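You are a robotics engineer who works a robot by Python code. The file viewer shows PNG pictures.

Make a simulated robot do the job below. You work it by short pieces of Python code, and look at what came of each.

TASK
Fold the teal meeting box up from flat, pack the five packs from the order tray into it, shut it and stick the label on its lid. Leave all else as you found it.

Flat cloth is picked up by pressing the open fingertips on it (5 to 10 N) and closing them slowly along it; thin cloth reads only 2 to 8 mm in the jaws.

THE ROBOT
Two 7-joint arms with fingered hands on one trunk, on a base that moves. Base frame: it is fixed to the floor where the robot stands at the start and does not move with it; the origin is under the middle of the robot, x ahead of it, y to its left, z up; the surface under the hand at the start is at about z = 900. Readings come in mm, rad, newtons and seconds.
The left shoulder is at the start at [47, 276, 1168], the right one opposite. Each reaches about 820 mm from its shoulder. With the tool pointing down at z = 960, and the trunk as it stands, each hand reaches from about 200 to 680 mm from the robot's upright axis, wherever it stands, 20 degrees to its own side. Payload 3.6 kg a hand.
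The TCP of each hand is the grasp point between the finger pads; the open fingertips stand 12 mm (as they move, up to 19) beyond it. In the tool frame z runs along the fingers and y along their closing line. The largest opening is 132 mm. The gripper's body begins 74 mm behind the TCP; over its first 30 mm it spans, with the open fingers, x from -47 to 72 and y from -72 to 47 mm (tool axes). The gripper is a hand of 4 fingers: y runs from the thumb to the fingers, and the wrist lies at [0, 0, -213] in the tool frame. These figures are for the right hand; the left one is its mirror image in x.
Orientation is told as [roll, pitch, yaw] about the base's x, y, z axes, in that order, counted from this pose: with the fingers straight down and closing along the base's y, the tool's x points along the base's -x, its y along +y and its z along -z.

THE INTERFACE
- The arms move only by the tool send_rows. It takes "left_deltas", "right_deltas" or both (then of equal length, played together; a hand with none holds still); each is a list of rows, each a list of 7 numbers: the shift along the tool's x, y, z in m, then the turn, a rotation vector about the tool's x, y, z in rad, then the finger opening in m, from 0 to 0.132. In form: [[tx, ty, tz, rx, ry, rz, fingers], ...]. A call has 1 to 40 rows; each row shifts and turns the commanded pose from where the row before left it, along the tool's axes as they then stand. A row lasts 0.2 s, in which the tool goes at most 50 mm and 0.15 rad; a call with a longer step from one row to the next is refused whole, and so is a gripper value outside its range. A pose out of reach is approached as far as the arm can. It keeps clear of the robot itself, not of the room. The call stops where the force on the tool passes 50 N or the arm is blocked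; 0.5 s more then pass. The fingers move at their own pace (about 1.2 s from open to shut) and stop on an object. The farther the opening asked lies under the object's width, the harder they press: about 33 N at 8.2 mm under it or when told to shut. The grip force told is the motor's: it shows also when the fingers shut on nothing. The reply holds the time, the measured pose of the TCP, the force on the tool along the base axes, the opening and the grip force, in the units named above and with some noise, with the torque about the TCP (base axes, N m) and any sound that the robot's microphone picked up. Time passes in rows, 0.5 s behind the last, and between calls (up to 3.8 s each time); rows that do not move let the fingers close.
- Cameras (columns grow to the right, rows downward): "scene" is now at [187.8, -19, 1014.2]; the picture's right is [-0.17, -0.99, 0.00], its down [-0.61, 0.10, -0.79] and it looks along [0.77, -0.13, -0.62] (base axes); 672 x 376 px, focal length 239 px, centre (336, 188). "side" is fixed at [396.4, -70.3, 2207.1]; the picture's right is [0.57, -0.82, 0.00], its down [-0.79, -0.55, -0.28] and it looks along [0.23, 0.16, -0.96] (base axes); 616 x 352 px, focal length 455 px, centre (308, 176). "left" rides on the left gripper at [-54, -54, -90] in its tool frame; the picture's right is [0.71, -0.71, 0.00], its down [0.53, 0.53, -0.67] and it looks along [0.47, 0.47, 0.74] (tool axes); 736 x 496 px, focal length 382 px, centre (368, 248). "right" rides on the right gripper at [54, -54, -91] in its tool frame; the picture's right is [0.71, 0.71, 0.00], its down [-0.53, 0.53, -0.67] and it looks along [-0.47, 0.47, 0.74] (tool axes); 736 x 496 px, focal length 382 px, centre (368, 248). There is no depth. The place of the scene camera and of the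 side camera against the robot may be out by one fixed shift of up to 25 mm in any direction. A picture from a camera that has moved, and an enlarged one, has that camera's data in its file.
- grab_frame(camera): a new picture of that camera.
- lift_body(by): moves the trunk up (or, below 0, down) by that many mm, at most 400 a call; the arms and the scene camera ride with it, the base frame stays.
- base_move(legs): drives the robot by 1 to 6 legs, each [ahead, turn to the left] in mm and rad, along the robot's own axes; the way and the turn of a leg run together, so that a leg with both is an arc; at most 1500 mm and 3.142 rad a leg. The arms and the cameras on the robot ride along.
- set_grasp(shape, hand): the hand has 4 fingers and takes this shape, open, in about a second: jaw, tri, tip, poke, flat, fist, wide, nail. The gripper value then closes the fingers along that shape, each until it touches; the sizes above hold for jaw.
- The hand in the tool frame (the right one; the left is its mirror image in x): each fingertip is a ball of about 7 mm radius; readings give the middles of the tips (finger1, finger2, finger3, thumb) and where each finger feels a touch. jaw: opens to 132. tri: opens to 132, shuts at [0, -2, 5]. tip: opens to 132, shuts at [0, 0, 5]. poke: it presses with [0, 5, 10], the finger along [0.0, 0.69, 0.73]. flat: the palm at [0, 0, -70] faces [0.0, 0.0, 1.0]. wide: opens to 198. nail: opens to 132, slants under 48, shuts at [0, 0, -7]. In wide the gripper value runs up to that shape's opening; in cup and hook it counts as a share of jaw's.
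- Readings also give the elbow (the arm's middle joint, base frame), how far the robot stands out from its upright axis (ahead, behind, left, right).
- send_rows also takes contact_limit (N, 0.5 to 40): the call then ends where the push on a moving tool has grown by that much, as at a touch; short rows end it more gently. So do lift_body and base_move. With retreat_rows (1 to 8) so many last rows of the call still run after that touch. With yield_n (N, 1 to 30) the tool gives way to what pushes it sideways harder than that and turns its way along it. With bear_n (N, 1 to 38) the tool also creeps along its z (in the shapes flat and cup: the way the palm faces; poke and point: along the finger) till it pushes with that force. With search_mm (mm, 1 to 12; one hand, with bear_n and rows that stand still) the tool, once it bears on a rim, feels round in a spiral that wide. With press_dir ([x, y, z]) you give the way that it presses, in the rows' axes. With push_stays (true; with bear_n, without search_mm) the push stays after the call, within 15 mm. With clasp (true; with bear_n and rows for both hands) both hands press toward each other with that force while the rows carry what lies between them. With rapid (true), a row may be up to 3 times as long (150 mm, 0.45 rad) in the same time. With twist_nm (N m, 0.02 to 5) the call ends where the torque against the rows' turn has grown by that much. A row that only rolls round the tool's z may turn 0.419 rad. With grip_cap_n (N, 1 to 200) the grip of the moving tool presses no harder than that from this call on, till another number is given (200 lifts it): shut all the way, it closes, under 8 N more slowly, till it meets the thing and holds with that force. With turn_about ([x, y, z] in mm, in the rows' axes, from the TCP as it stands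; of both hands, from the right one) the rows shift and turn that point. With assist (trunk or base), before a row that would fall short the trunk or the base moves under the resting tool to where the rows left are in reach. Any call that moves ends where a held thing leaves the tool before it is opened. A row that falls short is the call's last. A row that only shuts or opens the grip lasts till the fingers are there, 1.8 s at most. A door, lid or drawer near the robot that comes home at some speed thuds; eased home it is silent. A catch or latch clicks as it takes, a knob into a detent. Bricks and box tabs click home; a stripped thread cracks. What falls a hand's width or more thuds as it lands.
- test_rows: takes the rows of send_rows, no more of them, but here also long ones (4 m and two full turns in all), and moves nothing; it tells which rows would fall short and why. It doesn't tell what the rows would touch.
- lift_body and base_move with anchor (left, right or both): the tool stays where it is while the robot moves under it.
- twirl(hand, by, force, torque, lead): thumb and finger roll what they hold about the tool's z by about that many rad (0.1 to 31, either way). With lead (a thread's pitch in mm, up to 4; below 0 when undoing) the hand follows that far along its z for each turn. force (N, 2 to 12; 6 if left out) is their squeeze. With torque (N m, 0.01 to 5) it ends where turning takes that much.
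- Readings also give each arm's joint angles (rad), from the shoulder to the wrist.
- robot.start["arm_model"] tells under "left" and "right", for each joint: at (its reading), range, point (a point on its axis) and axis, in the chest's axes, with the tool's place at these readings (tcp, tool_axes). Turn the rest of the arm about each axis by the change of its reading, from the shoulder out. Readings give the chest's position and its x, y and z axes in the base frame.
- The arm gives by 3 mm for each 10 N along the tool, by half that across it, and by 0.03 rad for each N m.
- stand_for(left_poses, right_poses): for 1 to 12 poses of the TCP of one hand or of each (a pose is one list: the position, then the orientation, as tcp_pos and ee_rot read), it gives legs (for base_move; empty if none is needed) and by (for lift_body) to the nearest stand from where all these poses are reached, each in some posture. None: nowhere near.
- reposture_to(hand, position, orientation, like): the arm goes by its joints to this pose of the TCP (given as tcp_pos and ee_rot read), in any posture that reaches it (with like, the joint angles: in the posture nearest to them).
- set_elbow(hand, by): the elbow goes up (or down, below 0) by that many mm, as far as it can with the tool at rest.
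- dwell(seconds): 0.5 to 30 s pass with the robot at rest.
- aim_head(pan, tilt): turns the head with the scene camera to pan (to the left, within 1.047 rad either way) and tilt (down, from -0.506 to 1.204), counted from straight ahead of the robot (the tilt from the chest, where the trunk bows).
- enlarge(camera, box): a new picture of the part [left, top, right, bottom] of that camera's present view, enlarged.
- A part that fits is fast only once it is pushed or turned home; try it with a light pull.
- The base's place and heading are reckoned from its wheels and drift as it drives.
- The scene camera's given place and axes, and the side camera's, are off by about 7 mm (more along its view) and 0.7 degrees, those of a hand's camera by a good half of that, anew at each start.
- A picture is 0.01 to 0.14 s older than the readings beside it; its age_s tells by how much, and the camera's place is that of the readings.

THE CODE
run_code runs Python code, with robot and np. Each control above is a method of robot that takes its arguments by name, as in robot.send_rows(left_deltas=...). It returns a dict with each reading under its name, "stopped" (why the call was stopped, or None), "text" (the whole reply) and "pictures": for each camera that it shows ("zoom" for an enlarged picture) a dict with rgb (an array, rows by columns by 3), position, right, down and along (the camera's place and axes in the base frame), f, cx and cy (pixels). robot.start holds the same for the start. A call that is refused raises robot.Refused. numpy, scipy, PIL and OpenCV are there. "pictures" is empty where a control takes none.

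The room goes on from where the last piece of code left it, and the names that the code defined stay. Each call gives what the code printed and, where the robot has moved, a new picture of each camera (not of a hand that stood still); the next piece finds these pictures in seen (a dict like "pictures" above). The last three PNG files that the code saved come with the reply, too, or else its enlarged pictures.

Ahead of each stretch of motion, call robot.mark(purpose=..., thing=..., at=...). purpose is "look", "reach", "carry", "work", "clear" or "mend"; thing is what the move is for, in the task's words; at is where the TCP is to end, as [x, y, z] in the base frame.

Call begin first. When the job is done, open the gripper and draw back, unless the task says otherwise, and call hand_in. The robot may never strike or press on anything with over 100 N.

Request:
begin()

```text
The code runs in /workdir/runs/start0.
time_s: 0.0
left_tcp_pos: [471.5, 199.3, 1127.5]
left_ee_rot: [-0.001, 0.003, -0.001]
left_contact_force: [-0.3, -0.4, 0.2]
left_wrist_torque: [-0.02, -0.05, 0.05]
left_grip_width: 131.9
left_grasp_force: 0.0
left_shape: jaw
left_fingertips: [[-72.1, -0.2, 4.6], [-0.3, 72.6, 4.9], [73.0, -0.5, 5.3], [-0.4, -73.7, 5.1]]
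left_joint angles: [1.611, 0.902, -0.955, 1.574, -1.381, 1.937, -0.499]
left_elbow: [318.0, 419.5, 1234.4]
right_tcp_pos: [519.9, -255.3, 1057.6]
right_ee_rot: [-0.001, 0.0, 0.0]
right_contact_force: [-0.5, 0.3, -0.6]
right_wrist_torque: [0.02, 0.04, -0.03]
right_grip_width: 131.7
right_grasp_force: 0.1
right_shape: jaw
right_fingertips: [[72.1, 0.0, 4.7], [0.8, 71.5, 5.4], [-72.6, -0.3, 5.0], [0.2, -73.1, 5.0]]
right_joint angles: [1.333, 0.845, -0.733, 1.459, 1.449, -2.002, -0.742]
right_elbow: [319.0, -431.1, 1154.7]
trunk travel left (down, up): [-425.0, 251.0]
robot x, y, heading: [0.1, -0.3, -0.003]
stands out: [600.0, 250.0, 491.0, 508.0]
chest position: [7.7, 0.1, 1147.2]
chest axes: [[0.9996, 0.0001, -0.0296], [-0.0001, 1.0, 0.0], [0.0296, 0.0, 0.9996]]
head pan, tilt: [-0.169, 0.665]
at 0 s; pictures: scene, right, left, side
```

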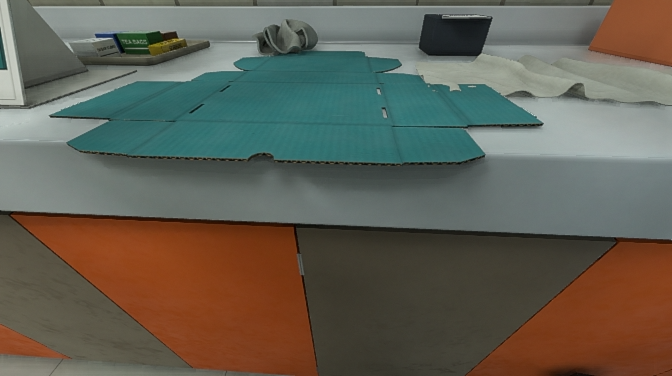

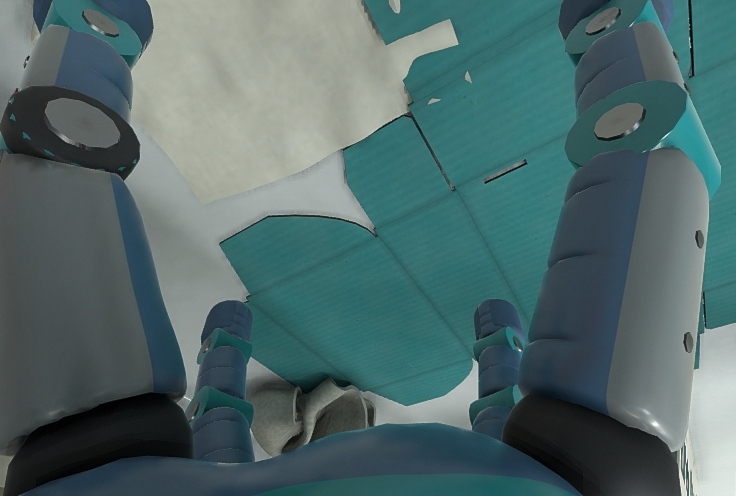

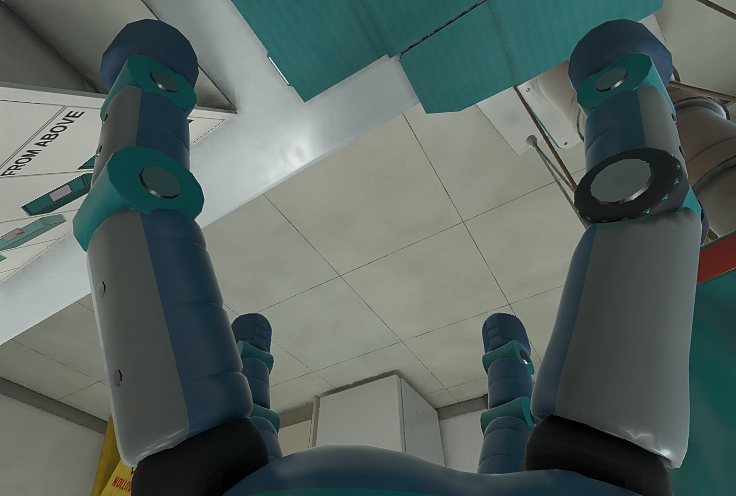

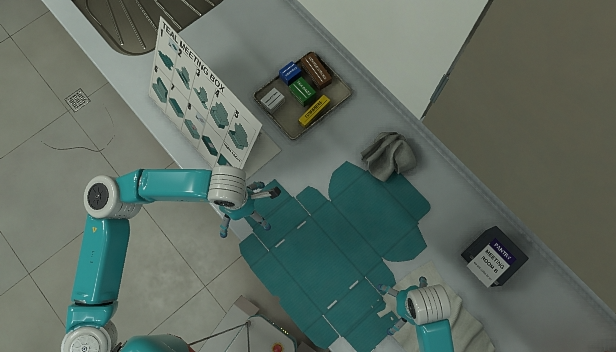

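```python
import numpy as np, json
from PIL import Image
s=robot.start
print(s.keys())
for k,v in s['pictures'].items():
    print(k,{a:(b if a!='rgb' else b.shape) for a,b in v.items()})
r=robot.enlarge(camera='side',box=[140,10,280,170])
print(r.keys())
Image.fromarray(r['pictures']['zoom']['rgb']).save('z1.png')
r=robot.enlarge(camera='side',box=[240,40,370,150])
Image.fromarray(r['pictures']['zoom']['rgb']).save('z2.png')
r=robot.enlarge(camera='side',box=[440,210,540,300])
Image.fromarray(r['pictures']['zoom']['rgb']).save('z3.png')
```

```text
dict_keys(['stopped', 'text', 'time_s', 'left_tcp_pos', 'left_ee_rot', 'left_contact_force', 'left_wrist_torque', 'left_grip_width', 'left_grasp_force', 'left_shape', 'left_fingertips', 'left_joint angles', 'left_elbow', 'right_tcp_pos', 'right_ee_rot', 'right_contact_force', 'right_wrist_torque', 'right_grip_width', 'right_grasp_force', 'right_shape', 'right_fingertips', 'right_joint angles', 'right_elbow', 'trunk travel left (down, up)', 'robot x, y, heading', 'stands out', 'chest position', 'chest axes', 'head pan, tilt', 'pictures', 'arm_model'])
scene {'position': array([ 187.8,  -19. , 1014.2]), 'right': array([-1.691e-01, -9.856e-01,  2.000e-04]), 'down': array([-0.6092,  0.1044, -0.7861]), 'along': array([ 0.7748, -0.133 , -0.6181]), 'f': 238.6, 'cx': 336.0, 'cy': 188.0, 'age_s': 0.037, 'rgb': (376, 672, 3)}
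right {'position': array([ 466.1, -308. , 1148.8]), 'right': array([-0.7078,  0.7064,  0.0016]), 'down': array([0.5265, 0.526 , 0.6678]), 'along': array([ 0.4709,  0.4735, -0.7443]), 'f': 381.5, 'cx': 368.0, 'cy': 248.0, 'age_s': 0.027, 'rgb': (496, 736, 3)}
left {'position': array([ 527.6,  145.3, 1216.8]), 'right': array([-7.067e-01, -7.075e-01, -3.000e-04]), 'down': array([-0.5259,  0.525 ,  0.6691]), 'along': array([-0.4733,  0.4731, -0.7431]), 'f': 381.5, 'cx': 368.0, 'cy': 248.0, 'age_s': 0.028, 'rgb': (496, 736, 3)}
side {'position': array([ 396.4,  -70.3, 2207.1]), 'right': array([ 0.575 , -0.8182,  0.    ]), 'down': array([-0.785 , -0.5517, -0.2819]), 'along': array([ 0.2307,  0.1621, -0.9594]), 'f': 455.1, 'cx': 308.0, 'cy': 176.0, 'age_s': 0.029, 'rgb': (352, 616, 3)}
dict_keys(['stopped', 'text', '2.20 times; it has an f, cx and cy of its own', 'pictures'])
at 0 s; pictures: z1.png, z2.png, z3.png
```

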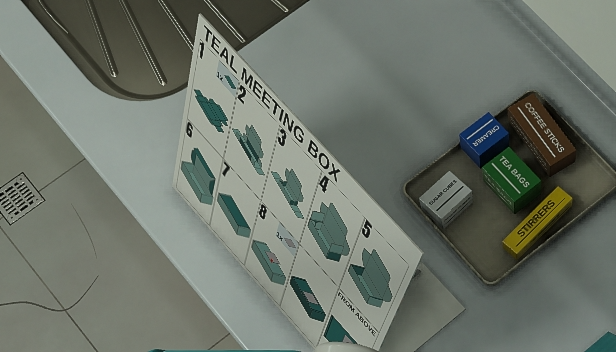

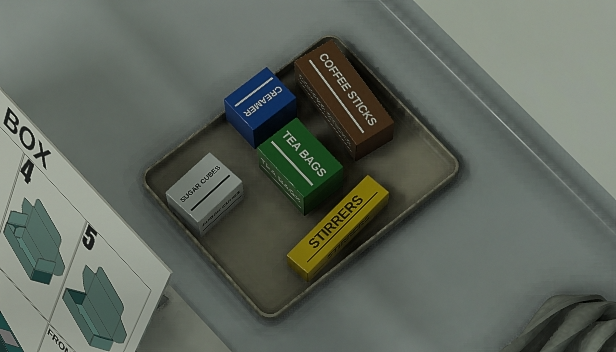

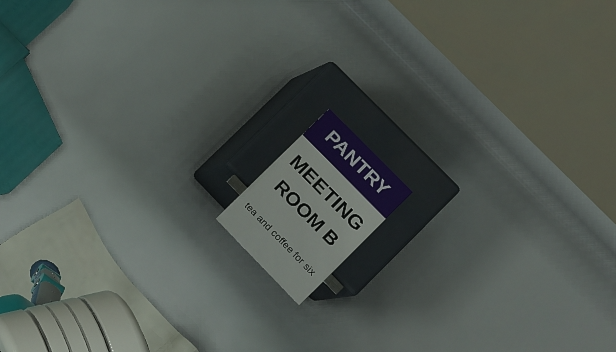

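```python
def zoom(cam,box,name=None):
    r=robot.enlarge(camera=cam,box=list(box))
    p=r['pictures']['zoom']
    if name: Image.fromarray(p['rgb']).save(name)
    return p
ps=[zoom('side',b) for b in ([148,30,218,90],[150,60,240,120],[170,95,270,175])]
import cv2
for i,p in enumerate(ps):
    print(p['rgb'].shape,p['f'],p['cx'],p['cy'])
    Image.fromarray(cv2.resize(p['rgb'],None,fx=2,fy=2,interpolation=cv2.INTER_CUBIC)).save(f'z{i}.png')
```

```text
(352, 616, 3) 2670.0 1041.3 856.5
(352, 616, 3) 2670.0 970.9 680.5
(352, 616, 3) 2002.5 695.2 356.4
at 0 s; pictures: z0.png, z1.png, z2.png
```

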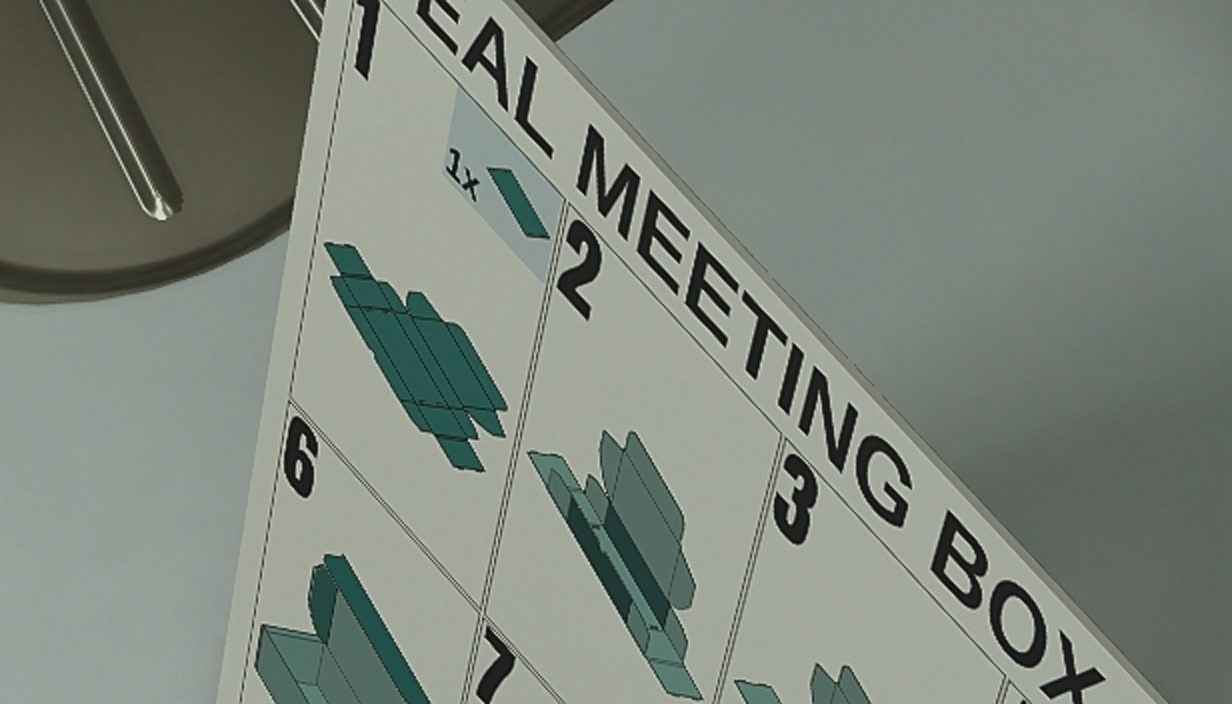

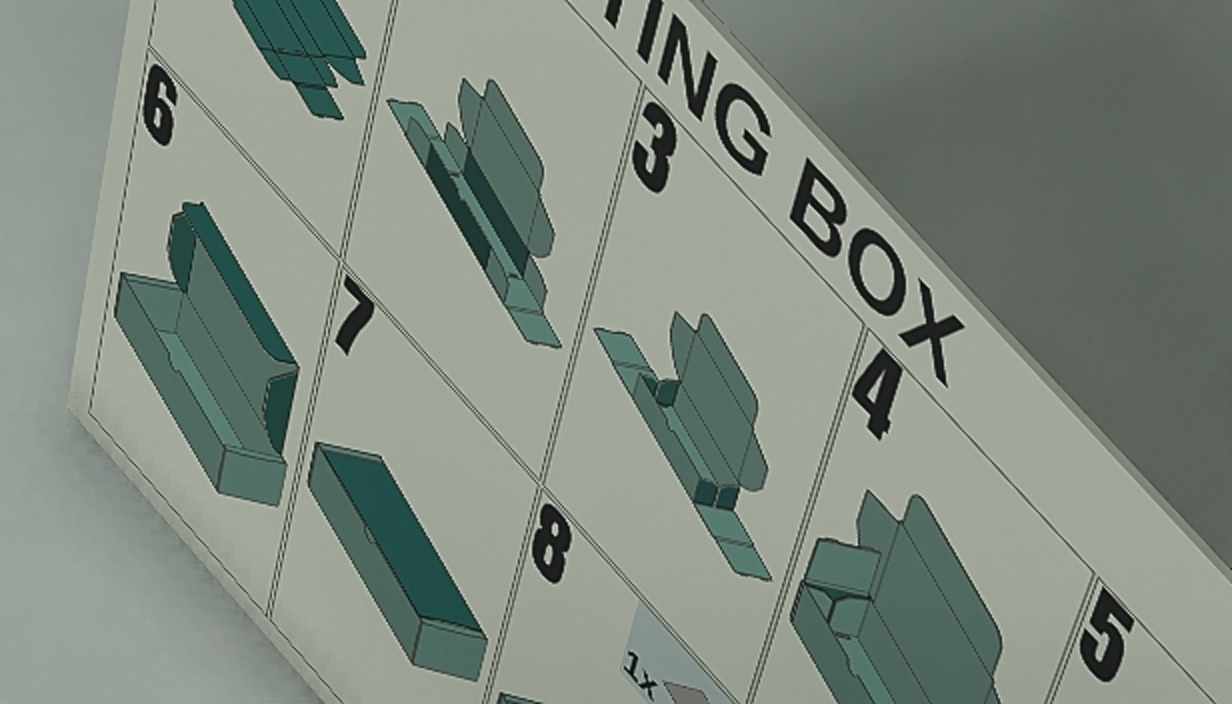

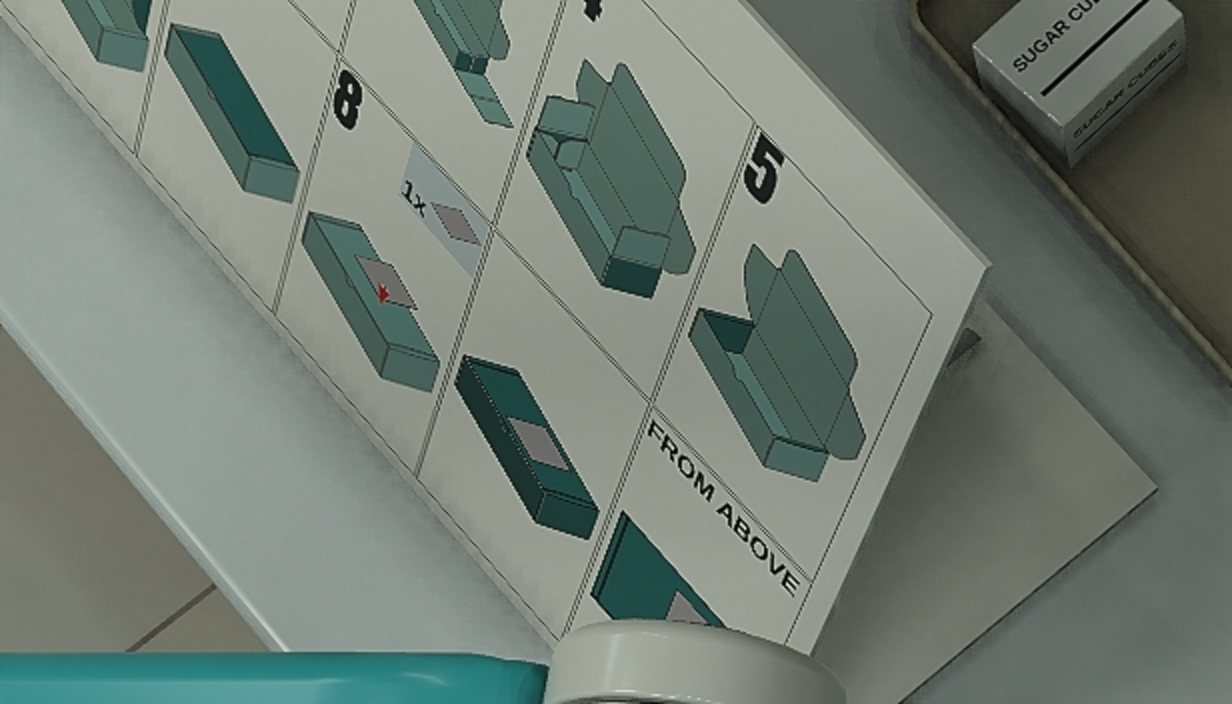

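```python
def mosaic(cam,box,k=6):
    # returns a synthetic pinhole picture at k x zoom of the box
    base=robot.grab_frame(camera=cam)['pictures'][cam]
    H,W=base['rgb'].shape[:2]
    l,t,r_,b=box
    out=np.zeros((int((b-t)*k),int((r_-l)*k),3),np.uint8)
    f=base['f']*k; cx=(base['cx']-l)*k; cy=(base['cy']-t)*k
    tw,th=W/k,H/k
    xs=np.arange(l,r_,tw*0.92); ys=np.arange(t,b,th*0.92)
    for x in xs:
        for y in ys:
            x0=min(x,W-tw); y0=min(y,H-th)
            p=zoom(cam,[x0,y0,x0+tw,y0+th])
            sc=f/p['f']
            M=np.array([[sc,0,cx-sc*p['cx']+0.5*(sc-1)],[0,sc,cy-sc*p['cy']+0.5*(sc-1)]])
            w=cv2.warpAffine(p['rgb'],M,(out.shape[1],out.shape[0]),flags=cv2.INTER_CUBIC)
            m=cv2.warpAffine(np.ones(p['rgb'].shape[:2],np.uint8),M,(out.shape[1],out.shape[0]),flags=cv2.INTER_NEAREST)
            m=cv2.erode(m,np.ones((5,5),np.uint8))
            out[m>0]=w[m>0]
    d=dict(base); d.update(rgb=out,f=f,cx=cx,cy=cy)
    return d
def ray(p,u,v):
    d=np.array(p['along'])+np.array(p['right'])*(u-p['cx'])/p['f']+np.array(p['down'])*(v-p['cy'])/p['f']
    return d/np.linalg.norm(d)
def onz(p,u,v,z):
    d=ray(p,u,v); o=np.array(p['position'])
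    return o+d*(z-o[2])/d[2]
def proj(p,X):
    d=np.array(X,float)-np.array(p['position'])
    a=d@np.array(p['along'])
    return np.stack([p['cx']+p['f']*(d@np.array(p['right']))/a,p['cy']+p['f']*(d@np.array(p['down']))/a],-1)
def ortho(p,z,x0,x1,y0,y1,res=0.5,grid=50):
    # picture: up = +x, left = +y
    xs=np.arange(x1,x0,-res); ys=np.arange(y1,y0,-res)
    X,Y=np.meshgrid(xs,ys,indexing='ij')
    P=np.stack([X,Y,np.full_like(X,z)],-1)
    uv=proj(p,P).astype(np.float32)
    im=cv2.remap(p['rgb'],uv[...,0]-0.5,uv[...,1]-0.5,cv2.INTER_CUBIC)
    im=im.copy()
    if grid:
        for x in np.arange(np.ceil(x0/grid)*grid,x1,grid):
            r=int((x1-x)/res); cv2.line(im,(0,r),(12,r),(255,255,0),1); cv2.putText(im,str(int(x)),(14,r+4),0,0.4,(255,255,0),1)
            for y in np.arange(np.ceil(y0/grid)*grid,y1,grid):
                c=int((y1-y)/res); cv2.drawMarker(im,(c,r),(255,255,0),0,5,1)
        for y in np.arange(np.ceil(y0/grid)*grid,y1,grid):
            c=int((y1-y)/res); cv2.line(im,(c,0),(c,12),(255,255,0),1); cv2.putText(im,str(int(y)),(c-12,24),0,0.4,(255,255,0),1)
    return im
def save(im,n): Image.fromarray(im).save(n)
card=mosaic('side',[140,10,280,180])
save(card['rgb'],'card.png')
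S0=mosaic('side',[200,110,520,352],k=5)
save(ortho(S0,902,250,850,-420,330,0.6),'o.png')
```

```text
at 0 s; pictures: card.png, o.png
```

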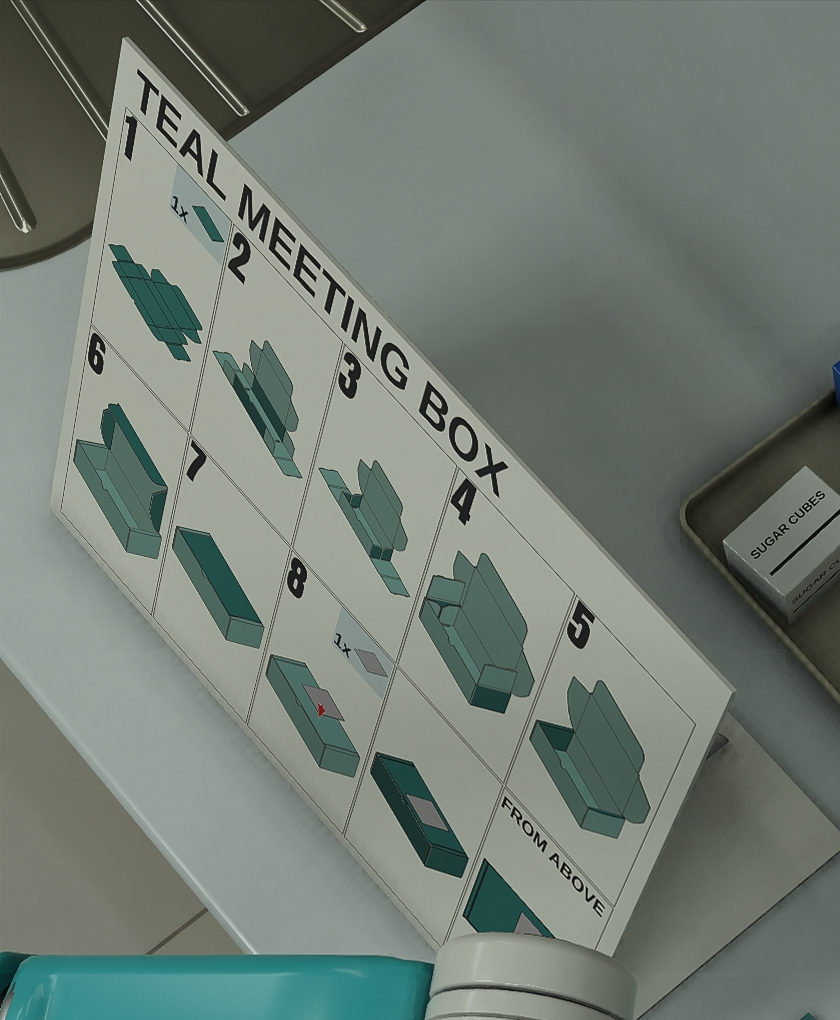

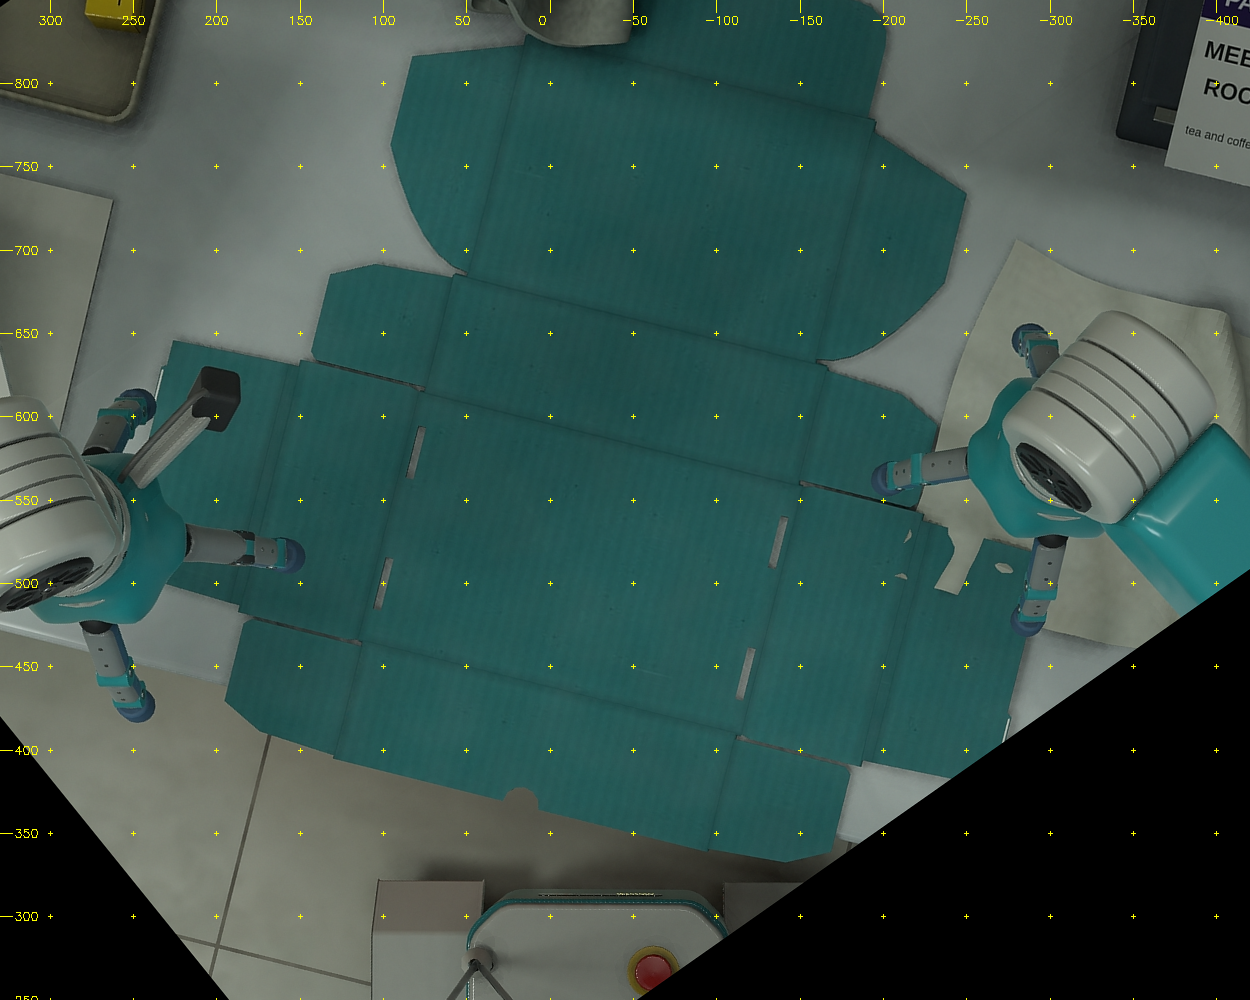

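```python
src=np.float32([[125,108],[695,723],[598,955],[62,513]])
# use the table's corner points: top-left, top-right, right at the row divide, left at the row divide
src=np.float32([[125,108],[695,723],[614,907],[93,325]])
dst=np.float32([[20,120],[1520,120],[1520,520],[20,520]])
Hm=cv2.getPerspectiveTransform(src,dst)
save(cv2.warpPerspective(card['rgb'],Hm,(1540,940),flags=cv2.INTER_CUBIC),'card.png')
SC0=mosaic('scene',[0,0,672,200],k=3)
save(SC0['rgb'],'sc.png')
S0=mosaic('side',[200,20,560,352],k=5)
save(ortho(S0,902,300,1100,-600,500,0.8),'o.png')
```

```text
at 0 s; pictures: card.png, o.png
```

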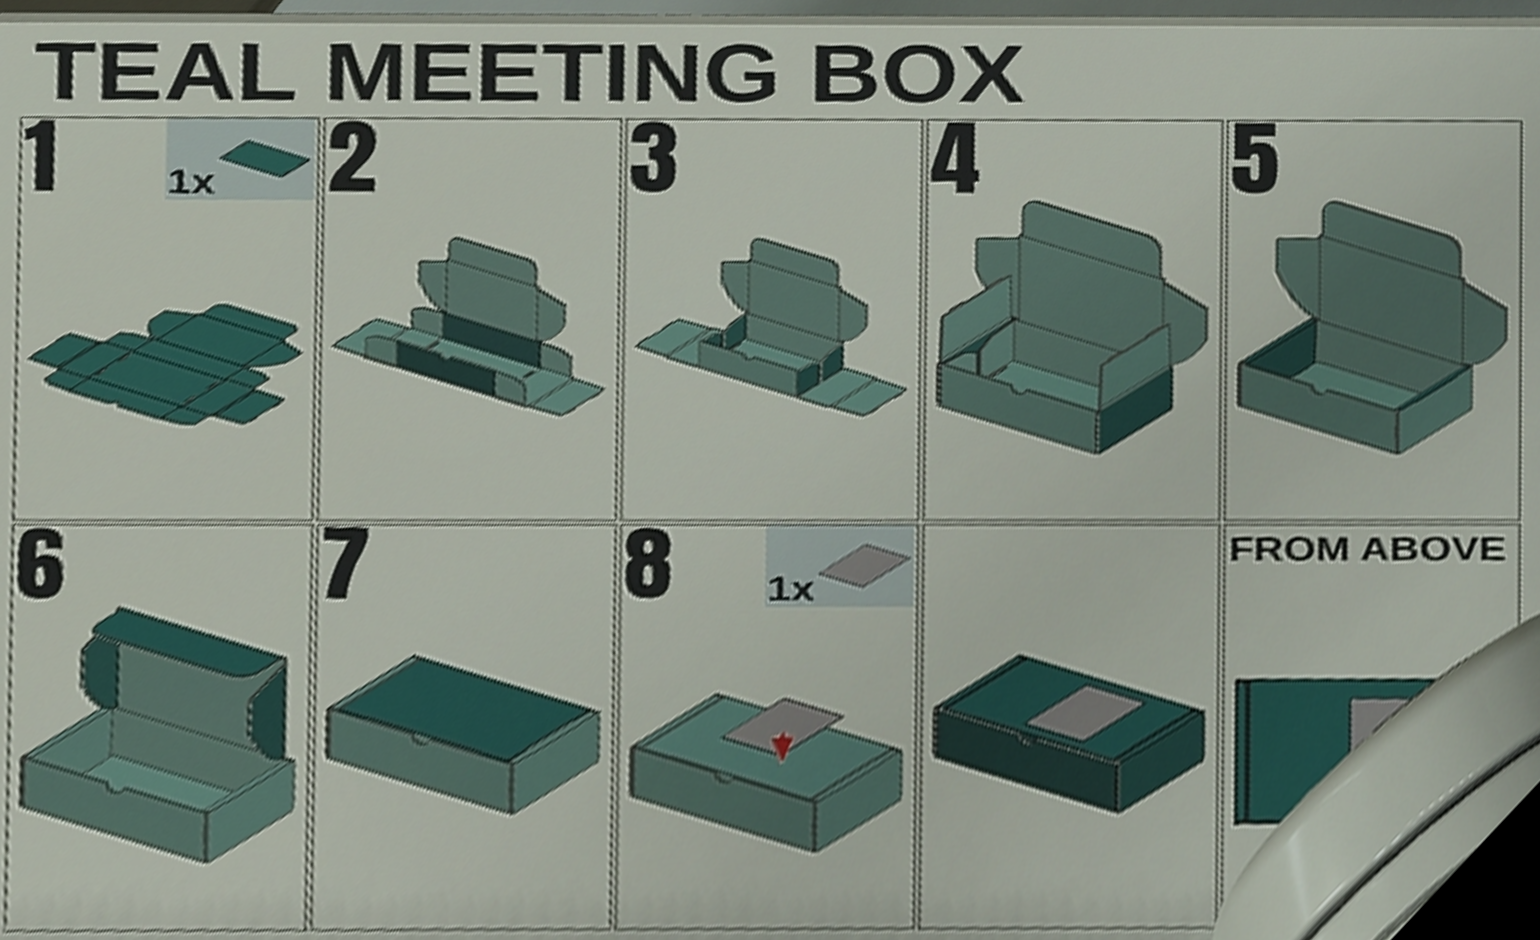

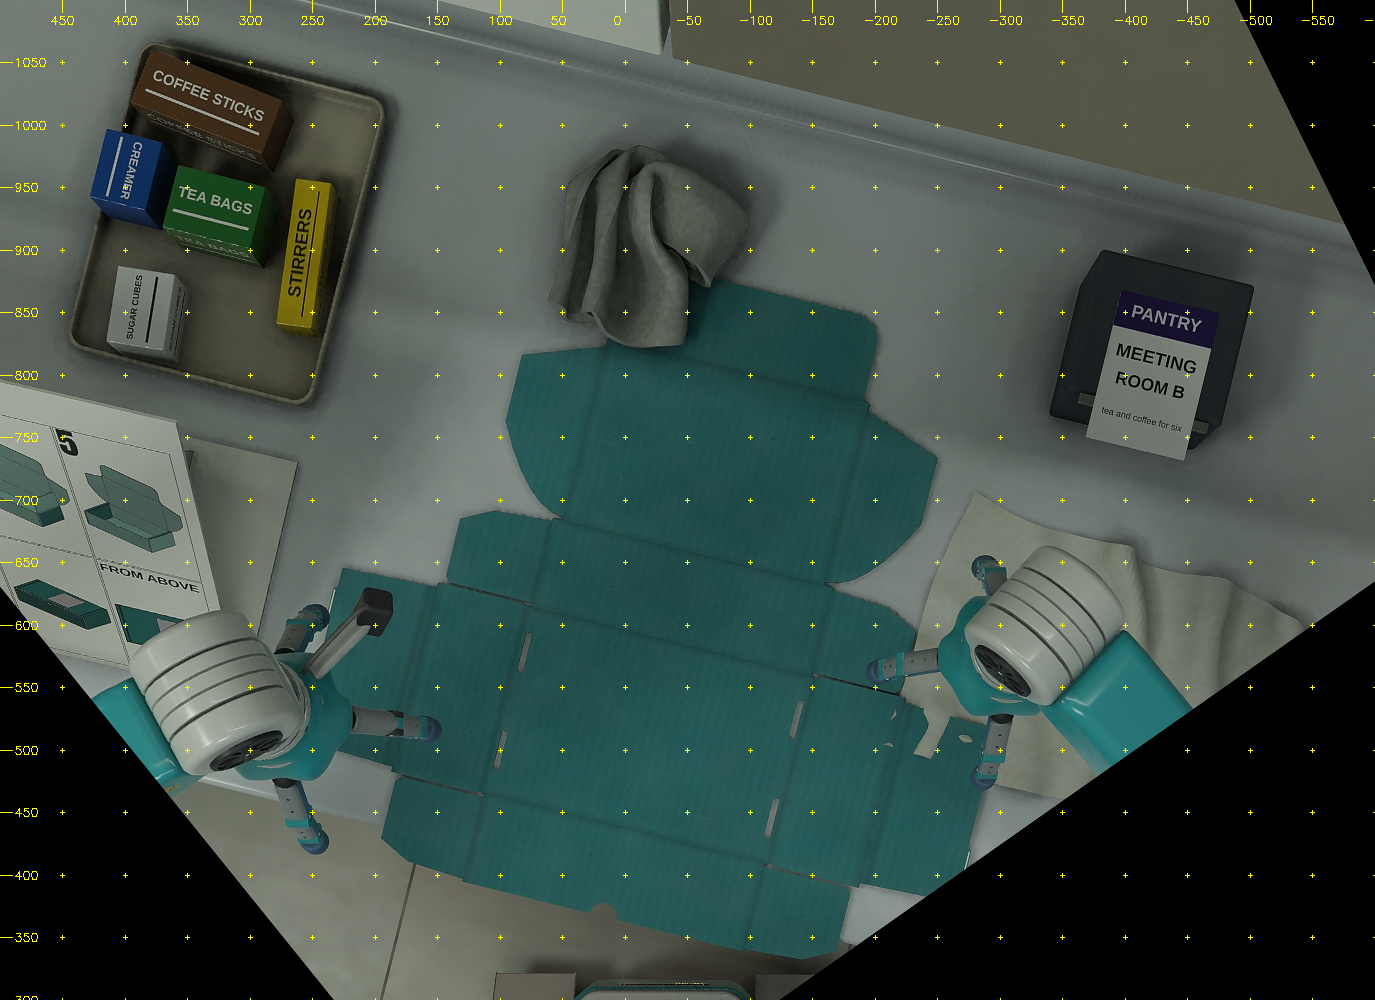

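View /workdir/runs/start0/sc.png

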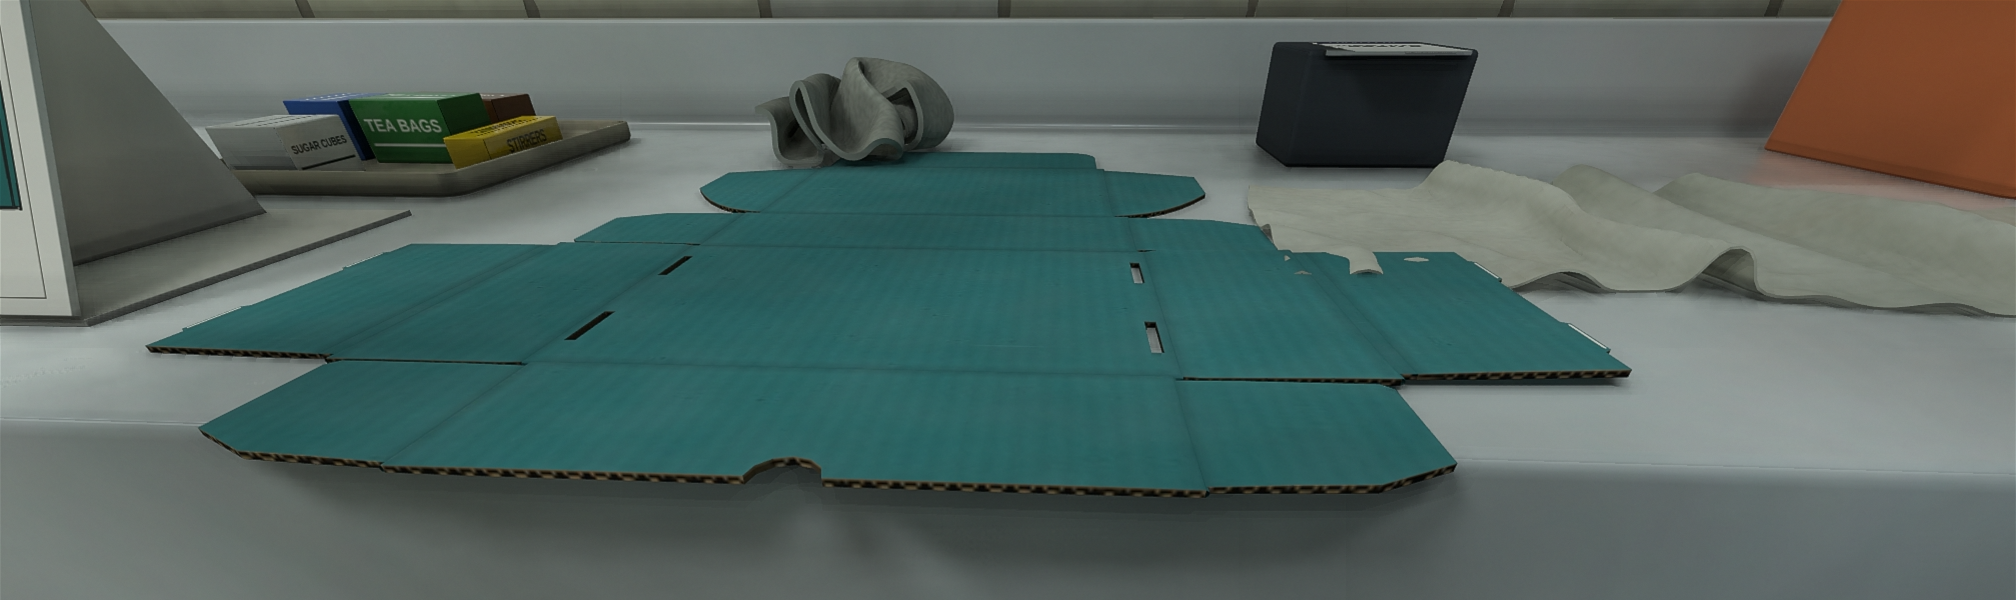

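```python
print(json.dumps(s['arm_model'],default=lambda o:np.array(o).tolist()))
a=zoom('scene',[40,70,152,133]); b=zoom('scene',[440,72,552,135]); c=zoom('scene',[225,30,337,93]); d=zoom('scene',[330,35,442,98])
im=np.vstack([np.hstack([a['rgb'],b['rgb']]),np.hstack([c['rgb'],d['rgb']])])
save(cv2.resize(im,None,fx=1.4,fy=1.4,interpolation=cv2.INTER_CUBIC),'z0.png')
def bortho(p,z,C,ang,u0,u1,v0,v1,res=0.4,grid=20):
    us=np.arange(u1,u0,-res); vs=np.arange(v1,v0,-res)
    U,V=np.meshgrid(us,vs,indexing='ij')
    c_,s_=np.cos(ang),np.sin(ang)
    P=np.stack([C[0]+c_*U-s_*V,C[1]+s_*U+c_*V,np.full_like(U,z)],-1)
    uv=proj(p,P).astype(np.float32)
    im=cv2.remap(p['rgb'],uv[...,0]-0.5,uv[...,1]-0.5,cv2.INTER_CUBIC).copy()
    im=np.clip(im.astype(float)*1.5,0,255).astype(np.uint8)
    for u in np.arange(np.ceil(u0/grid)*grid,u1,grid):
        r=int(round((u1-u)/res)); cv2.putText(im,str(int(u)),(2,r+4),0,0.35,(255,255,0),1)
        for v in np.arange(np.ceil(v0/grid)*grid,v1,grid):
            c=int(round((v1-v)/res)); cv2.drawMarker(im,(c,r),(255,255,0),0,3,1)
    for v in np.arange(np.ceil(v0/grid)*grid,v1,grid):
        c=int(round((v1-v)/res)); cv2.putText(im,str(int(v)),(c-12,12),0,0.35,(255,255,0),1)
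    return im
S0=mosaic('side',[220,140,450,352],k=6)
save(bortho(S0,903,(512.5,-18.5),np.radians(-14),-170,380,-300,300),'o.png')
```

```text
{"left": {"at": [1.61094, 0.90303, -0.95382, 1.57411, -1.38038, 1.93714, -0.49899], "range": [[-1.15192, 2.96706], [-0.40143, 2.56563], [-2.56563, 2.56563], [0.03491, 2.51327], [-2.86234, 2.86234], [-2.00713, 2.00713], [-3.00197, 3.00197]], "point": [[18.8, 214.6, 1.5], [38.8, 276.4, 21.5], [115.8, 326.2, 40.2], [308.3, 418.6, 94.7], [372.5, 358.5, 134.8], [457.9, 197.9, 207.5], [459.5, 197.9, 152.5]], "axis": [[0.0003, -0.9553, -0.2955], [-0.041, -0.2953, 0.9545], [-0.8227, -0.5321, -0.2], [0.3615, -0.2182, -0.9065], [-0.436, 0.8198, -0.3712], [0.8776, 0.4786, 0.0261], [-0.0297, 0.0, 0.9996]], "slides": [false, false, false, false, false, false, false], "tcp": [464.2, 197.9, -5.3], "tool_axes": [[-0.9996, -0.0001, -0.0297], [-0.0001, 1.0, 0.0], [0.0297, 0.0, -0.9996]]}, "right": {"at": [1.33326, 0.84561, -0.73321, 1.45997, 1.44932, -2.00259, -0.74229], "range": [[-1.15192, 2.96706], [-0.40143, 2.56563], [-2.56563, 2.56563], [0.03491, 2.51327], [-2.86234, 2.86234], [-2.00713, 2.00713], [-3.00197, 3.00197]], "point": [[18.8, -214.6, 1.5], [38.3, -278.1, 16.2], [116.0, -330.0, 12.6], [312.4, -429.8, 17.3], [390.2, -386.6, 55.0], [507.9, -255.4, 140.4], [509.5, -255.4, 85.5]], "axis": [[-0.0003, -0.9553, 0.2955], [-0.2343, -0.2872, -0.9288], [0.8309, -0.5552, -0.0379], [-0.2182, -0.3878, 0.8955], [0.6007, 0.6698, 0.4364], [0.737, -0.6755, 0.0224], [0.03, -0.0004, -0.9996]], "slides": [false, false, false, false, false, false, false], "tcp": [514.2, -255.5, -72.4], "tool_axes": [[-0.9996, -0.0006, -0.03], [-0.0006, 1.0, -0.0004], [0.03, -0.0004, -0.9996]]}}
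at 0 s; pictures: z0.png, o.png
```

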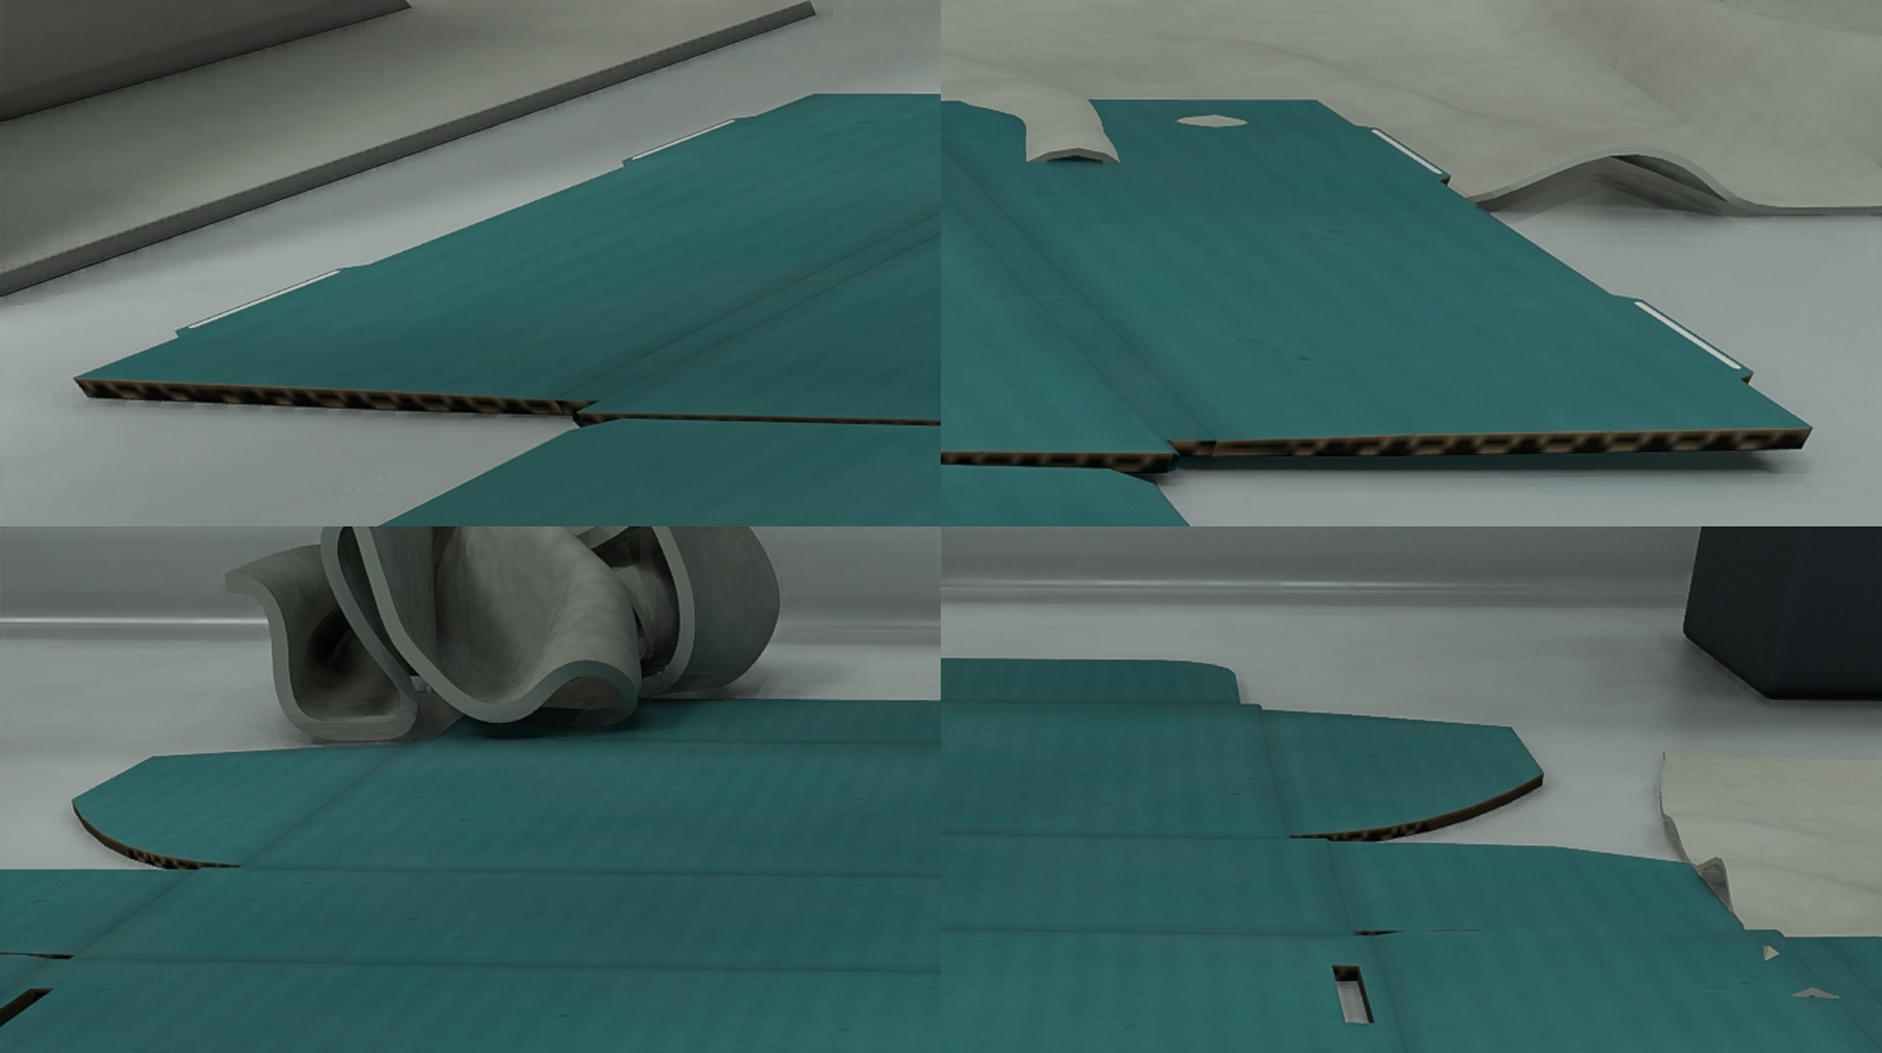

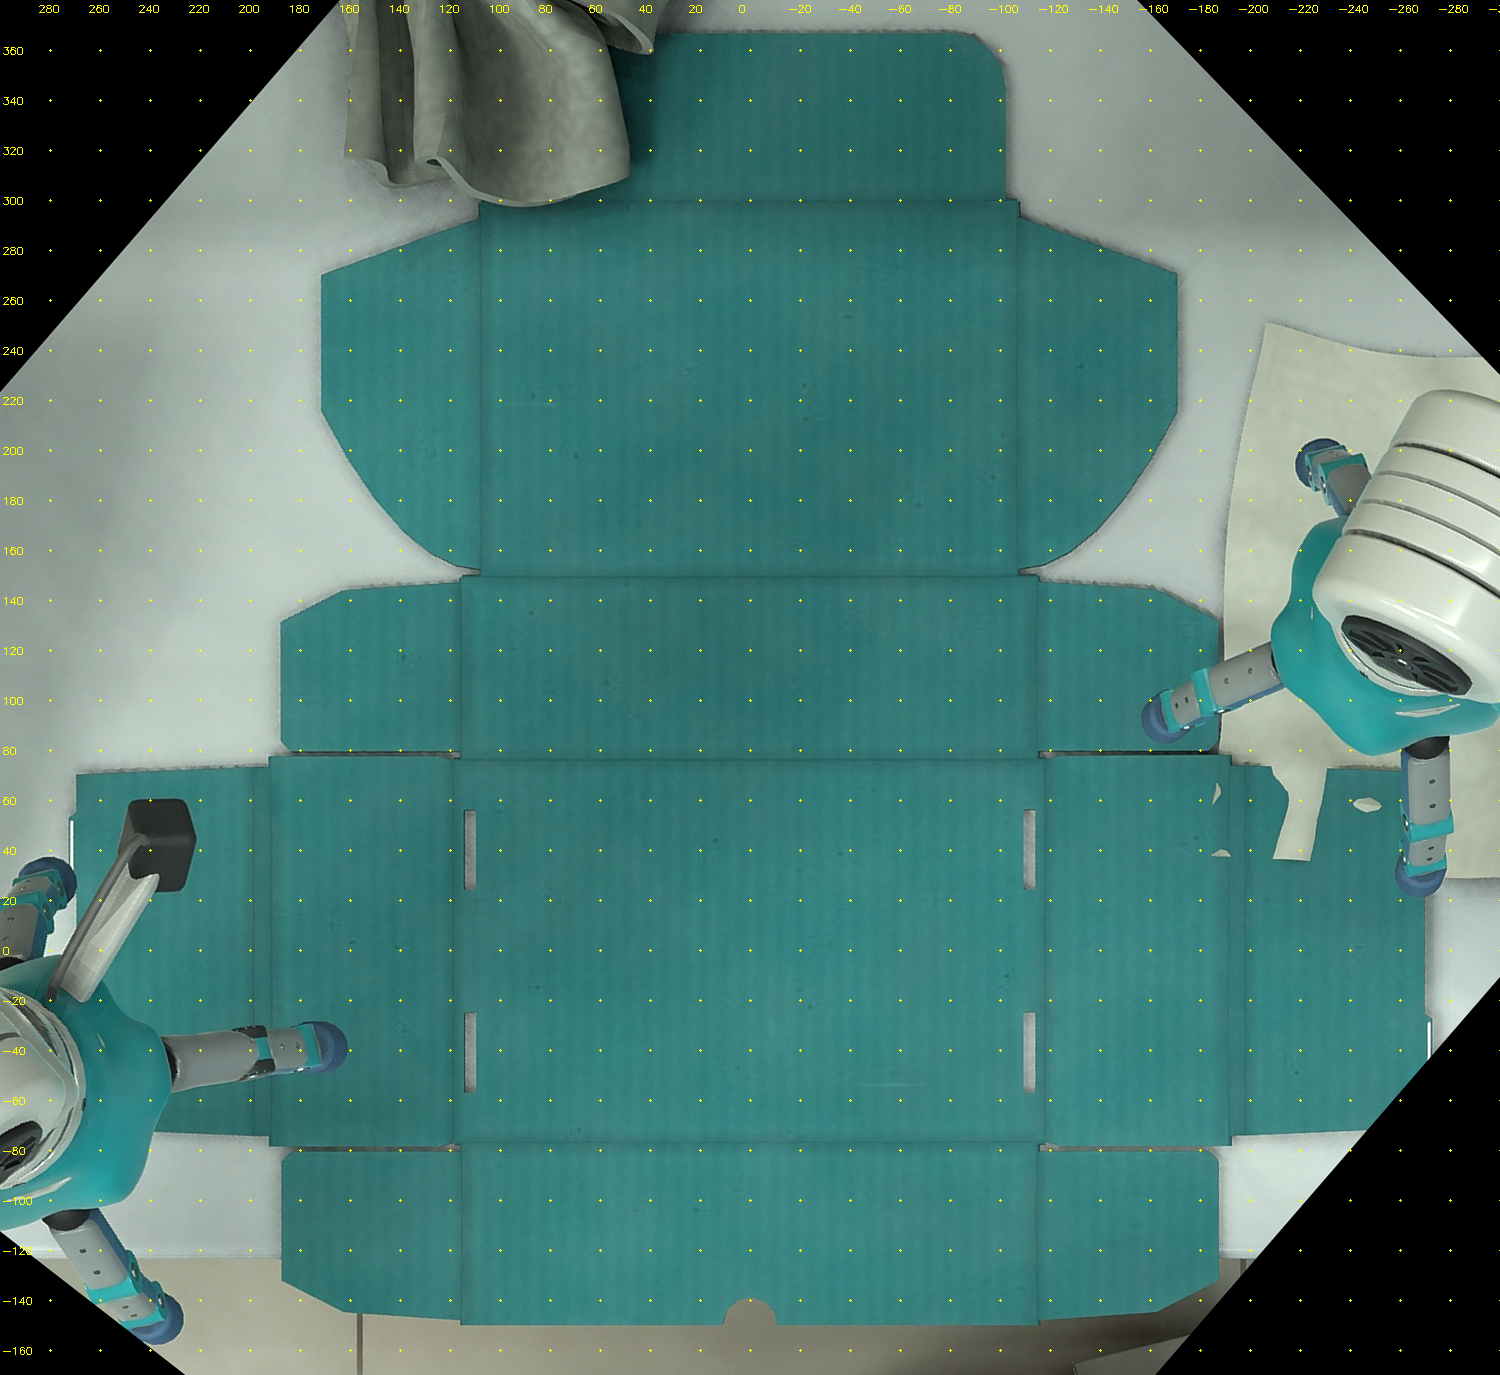

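```python
import time
from scipy.spatial.transform import Rotation as Rot
R0=np.diag([-1.,1,-1])
def rpy2R(e): return Rot.from_euler('xyz',e).as_matrix()@R0
def R2rpy(R): return Rot.from_matrix(R@R0.T).as_euler('xyz')
def Rx(d): return Rot.from_euler('x',d,degrees=True).as_matrix()
def Ry(d): return Rot.from_euler('y',d,degrees=True).as_matrix()
def Rz(d): return Rot.from_euler('z',d,degrees=True).as_matrix()
np.set_printoptions(precision=2,suppress=True,linewidth=160)
# counter frame K: origin at the blank's first floor centre, on the counter
KO=np.array([512.5,-18.5,900.]); KR=Rz(-14.0)
def K2W(p): return KO+np.asarray(p,float)@KR.T
def W2K(p): return (np.asarray(p,float)-KO)@KR
BL=onz(card,50,515,903)
o=card['position']; dTL=ray(card,125,38); dTR=ray(card,735,692)
for z in range(1100,1260,20):
    TL=onz(card,125,38,z); TR=onz(card,735,692,z); e=(TR-TL)/np.linalg.norm(TR-TL)
    print(z,W2K(BL),W2K(TL),W2K(TR),round((TL-BL)@e,1))
sc=s['pictures']['scene']
print('card foot',W2K(onz(SC0,80,320,903)),W2K(onz(SC0,410,212,903)))
# scene vs side check on blank corners
for nm,(u,v) in dict(FLwall=(382,465),FRwall=(1208,490),FLfloor=(526,365),FRfloor=(1176,377),BLfloor=(697,245),BRfloor=(1139,251),Ltip=(146,347),Rtip=(1631,370),Ltipb=(413,244),Rtipb=(1457,252),lidL=(748,213),lidR=(1128,217),tuckR=(1104,170)).items():
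    print(nm,W2K(onz(SC0,u,v,903)))
print(s['text'])
```

```text
1100 [-56.96 739.56   3.  ] [106.52 795.59 200.  ] [113.42 350.29 200.  ] -53.5
1120 [-56.96 739.56   3.  ] [102.78 779.8  220.  ] [109.57 342.54 220.  ] -37.8
1140 [-56.96 739.56   3.  ] [ 99.05 764.01 240.  ] [105.71 334.8  240.  ] -22.0
1160 [-56.96 739.56   3.  ] [ 95.32 748.23 260.  ] [101.85 327.06 260.  ] -6.3
1180 [-56.96 739.56   3.  ] [ 91.58 732.44 280.  ] [ 97.99 319.31 280.  ] 9.4
1200 [-56.96 739.56   3.  ] [ 87.85 716.65 300.  ] [ 94.14 311.57 300.  ] 25.1
1220 [-56.96 739.56   3.  ] [ 84.12 700.86 320.  ] [ 90.28 303.83 320.  ] 40.9
1240 [-56.96 739.56   3.  ] [ 80.39 685.08 340.  ] [ 86.42 296.08 340.  ] 56.6
card foot [-30.06 354.78   3.  ] [176.97 359.71   3.  ]
FLwall [-139.44  125.42    3.  ]
FRwall [-135.02 -123.68    3.  ]
FLfloor [-63.08 127.6    3.  ]
FRfloor [ -55.6  -123.13    3.  ]
BLfloor [111.15 133.6    3.  ]
BRfloor [ 117.62 -121.18    3.  ]
Ltip [-57.07 293.54   3.  ]
Rtip [ -35.96 -297.95    3.  ]
Ltipb [100.84 299.33   3.  ]
Rtipb [ 129.03 -299.98    3.  ]
lidL [191.22 132.76   3.  ]
lidR [ 198.97 -119.6     3.  ]
tuckR [ 364.82 -109.02    3.  ]
time_s: 0.0
left_tcp_pos: [471.5, 199.3, 1127.5]
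left_ee_rot: [-0.001, 0.003, -0.001]
left_contact_force: [-0.3, -0.4, 0.2]
left_wrist_torque: [-0.02, -0.05, 0.05]
left_grip_width: 131.9
left_grasp_force: 0.0
left_shape: jaw
left_fingertips: [[-72.1, -0.2, 4.6], [-0.3, 72.6, 4.9], [73.0, -0.5, 5.3], [-0.4, -73.7, 5.1]]
left_joint angles: [1.611, 0.902, -0.955, 1.574, -1.381, 1.937, -0.499]
left_elbow: [318.0, 419.5, 1234.4]
right_tcp_pos: [519.9, -255.3, 1057.6]
right_ee_rot: [-0.001, 0.0, 0.0]
right_contact_force: [-0.5, 0.3, -0.6]
right_wrist_torque: [0.02, 0.04, -0.03]
right_grip_width: 131.7
right_grasp_force: 0.1
right_shape: jaw
right_fingertips: [[72.1, 0.0, 4.7], [0.8, 71.5, 5.4], [-72.6, -0.3, 5.0], [0.2, -73.1, 5.0]]
right_joint angles: [1.333, 0.845, -0.733, 1.459, 1.449, -2.002, -0.742]
right_elbow: [319.0, -431.1, 1154.7]
trunk travel left (down, up): [-425.0, 251.0]
robot x, y, heading: [0.1, -0.3, -0.003]
stands out: [600.0, 250.0, 491.0, 508.0]
chest position: [7.7, 0.1, 1147.2]
chest axes: [[0.9996, 0.0001, -0.0296], [-0.0001, 1.0, 0.0], [0.0296, 0.0, 0.9996]]
head pan, tilt: [-0.169, 0.665]
at 0 s; pictures: none, as the robot has not moved
```

```python
PR=mosaic('right',[130,0,736,420],k=2); PL=mosaic('left',[200,0,680,140],k=3)
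save(bortho(PR,903,(512.5,-18.5),np.radians(-14),-170,380,-300,300),'o.png')
save(bortho(PL,903,(512.5,-18.5),np.radians(-14),-170,60,0,400),'o2.png')
```

```text
at 0 s; pictures: o.png, o2.png
```

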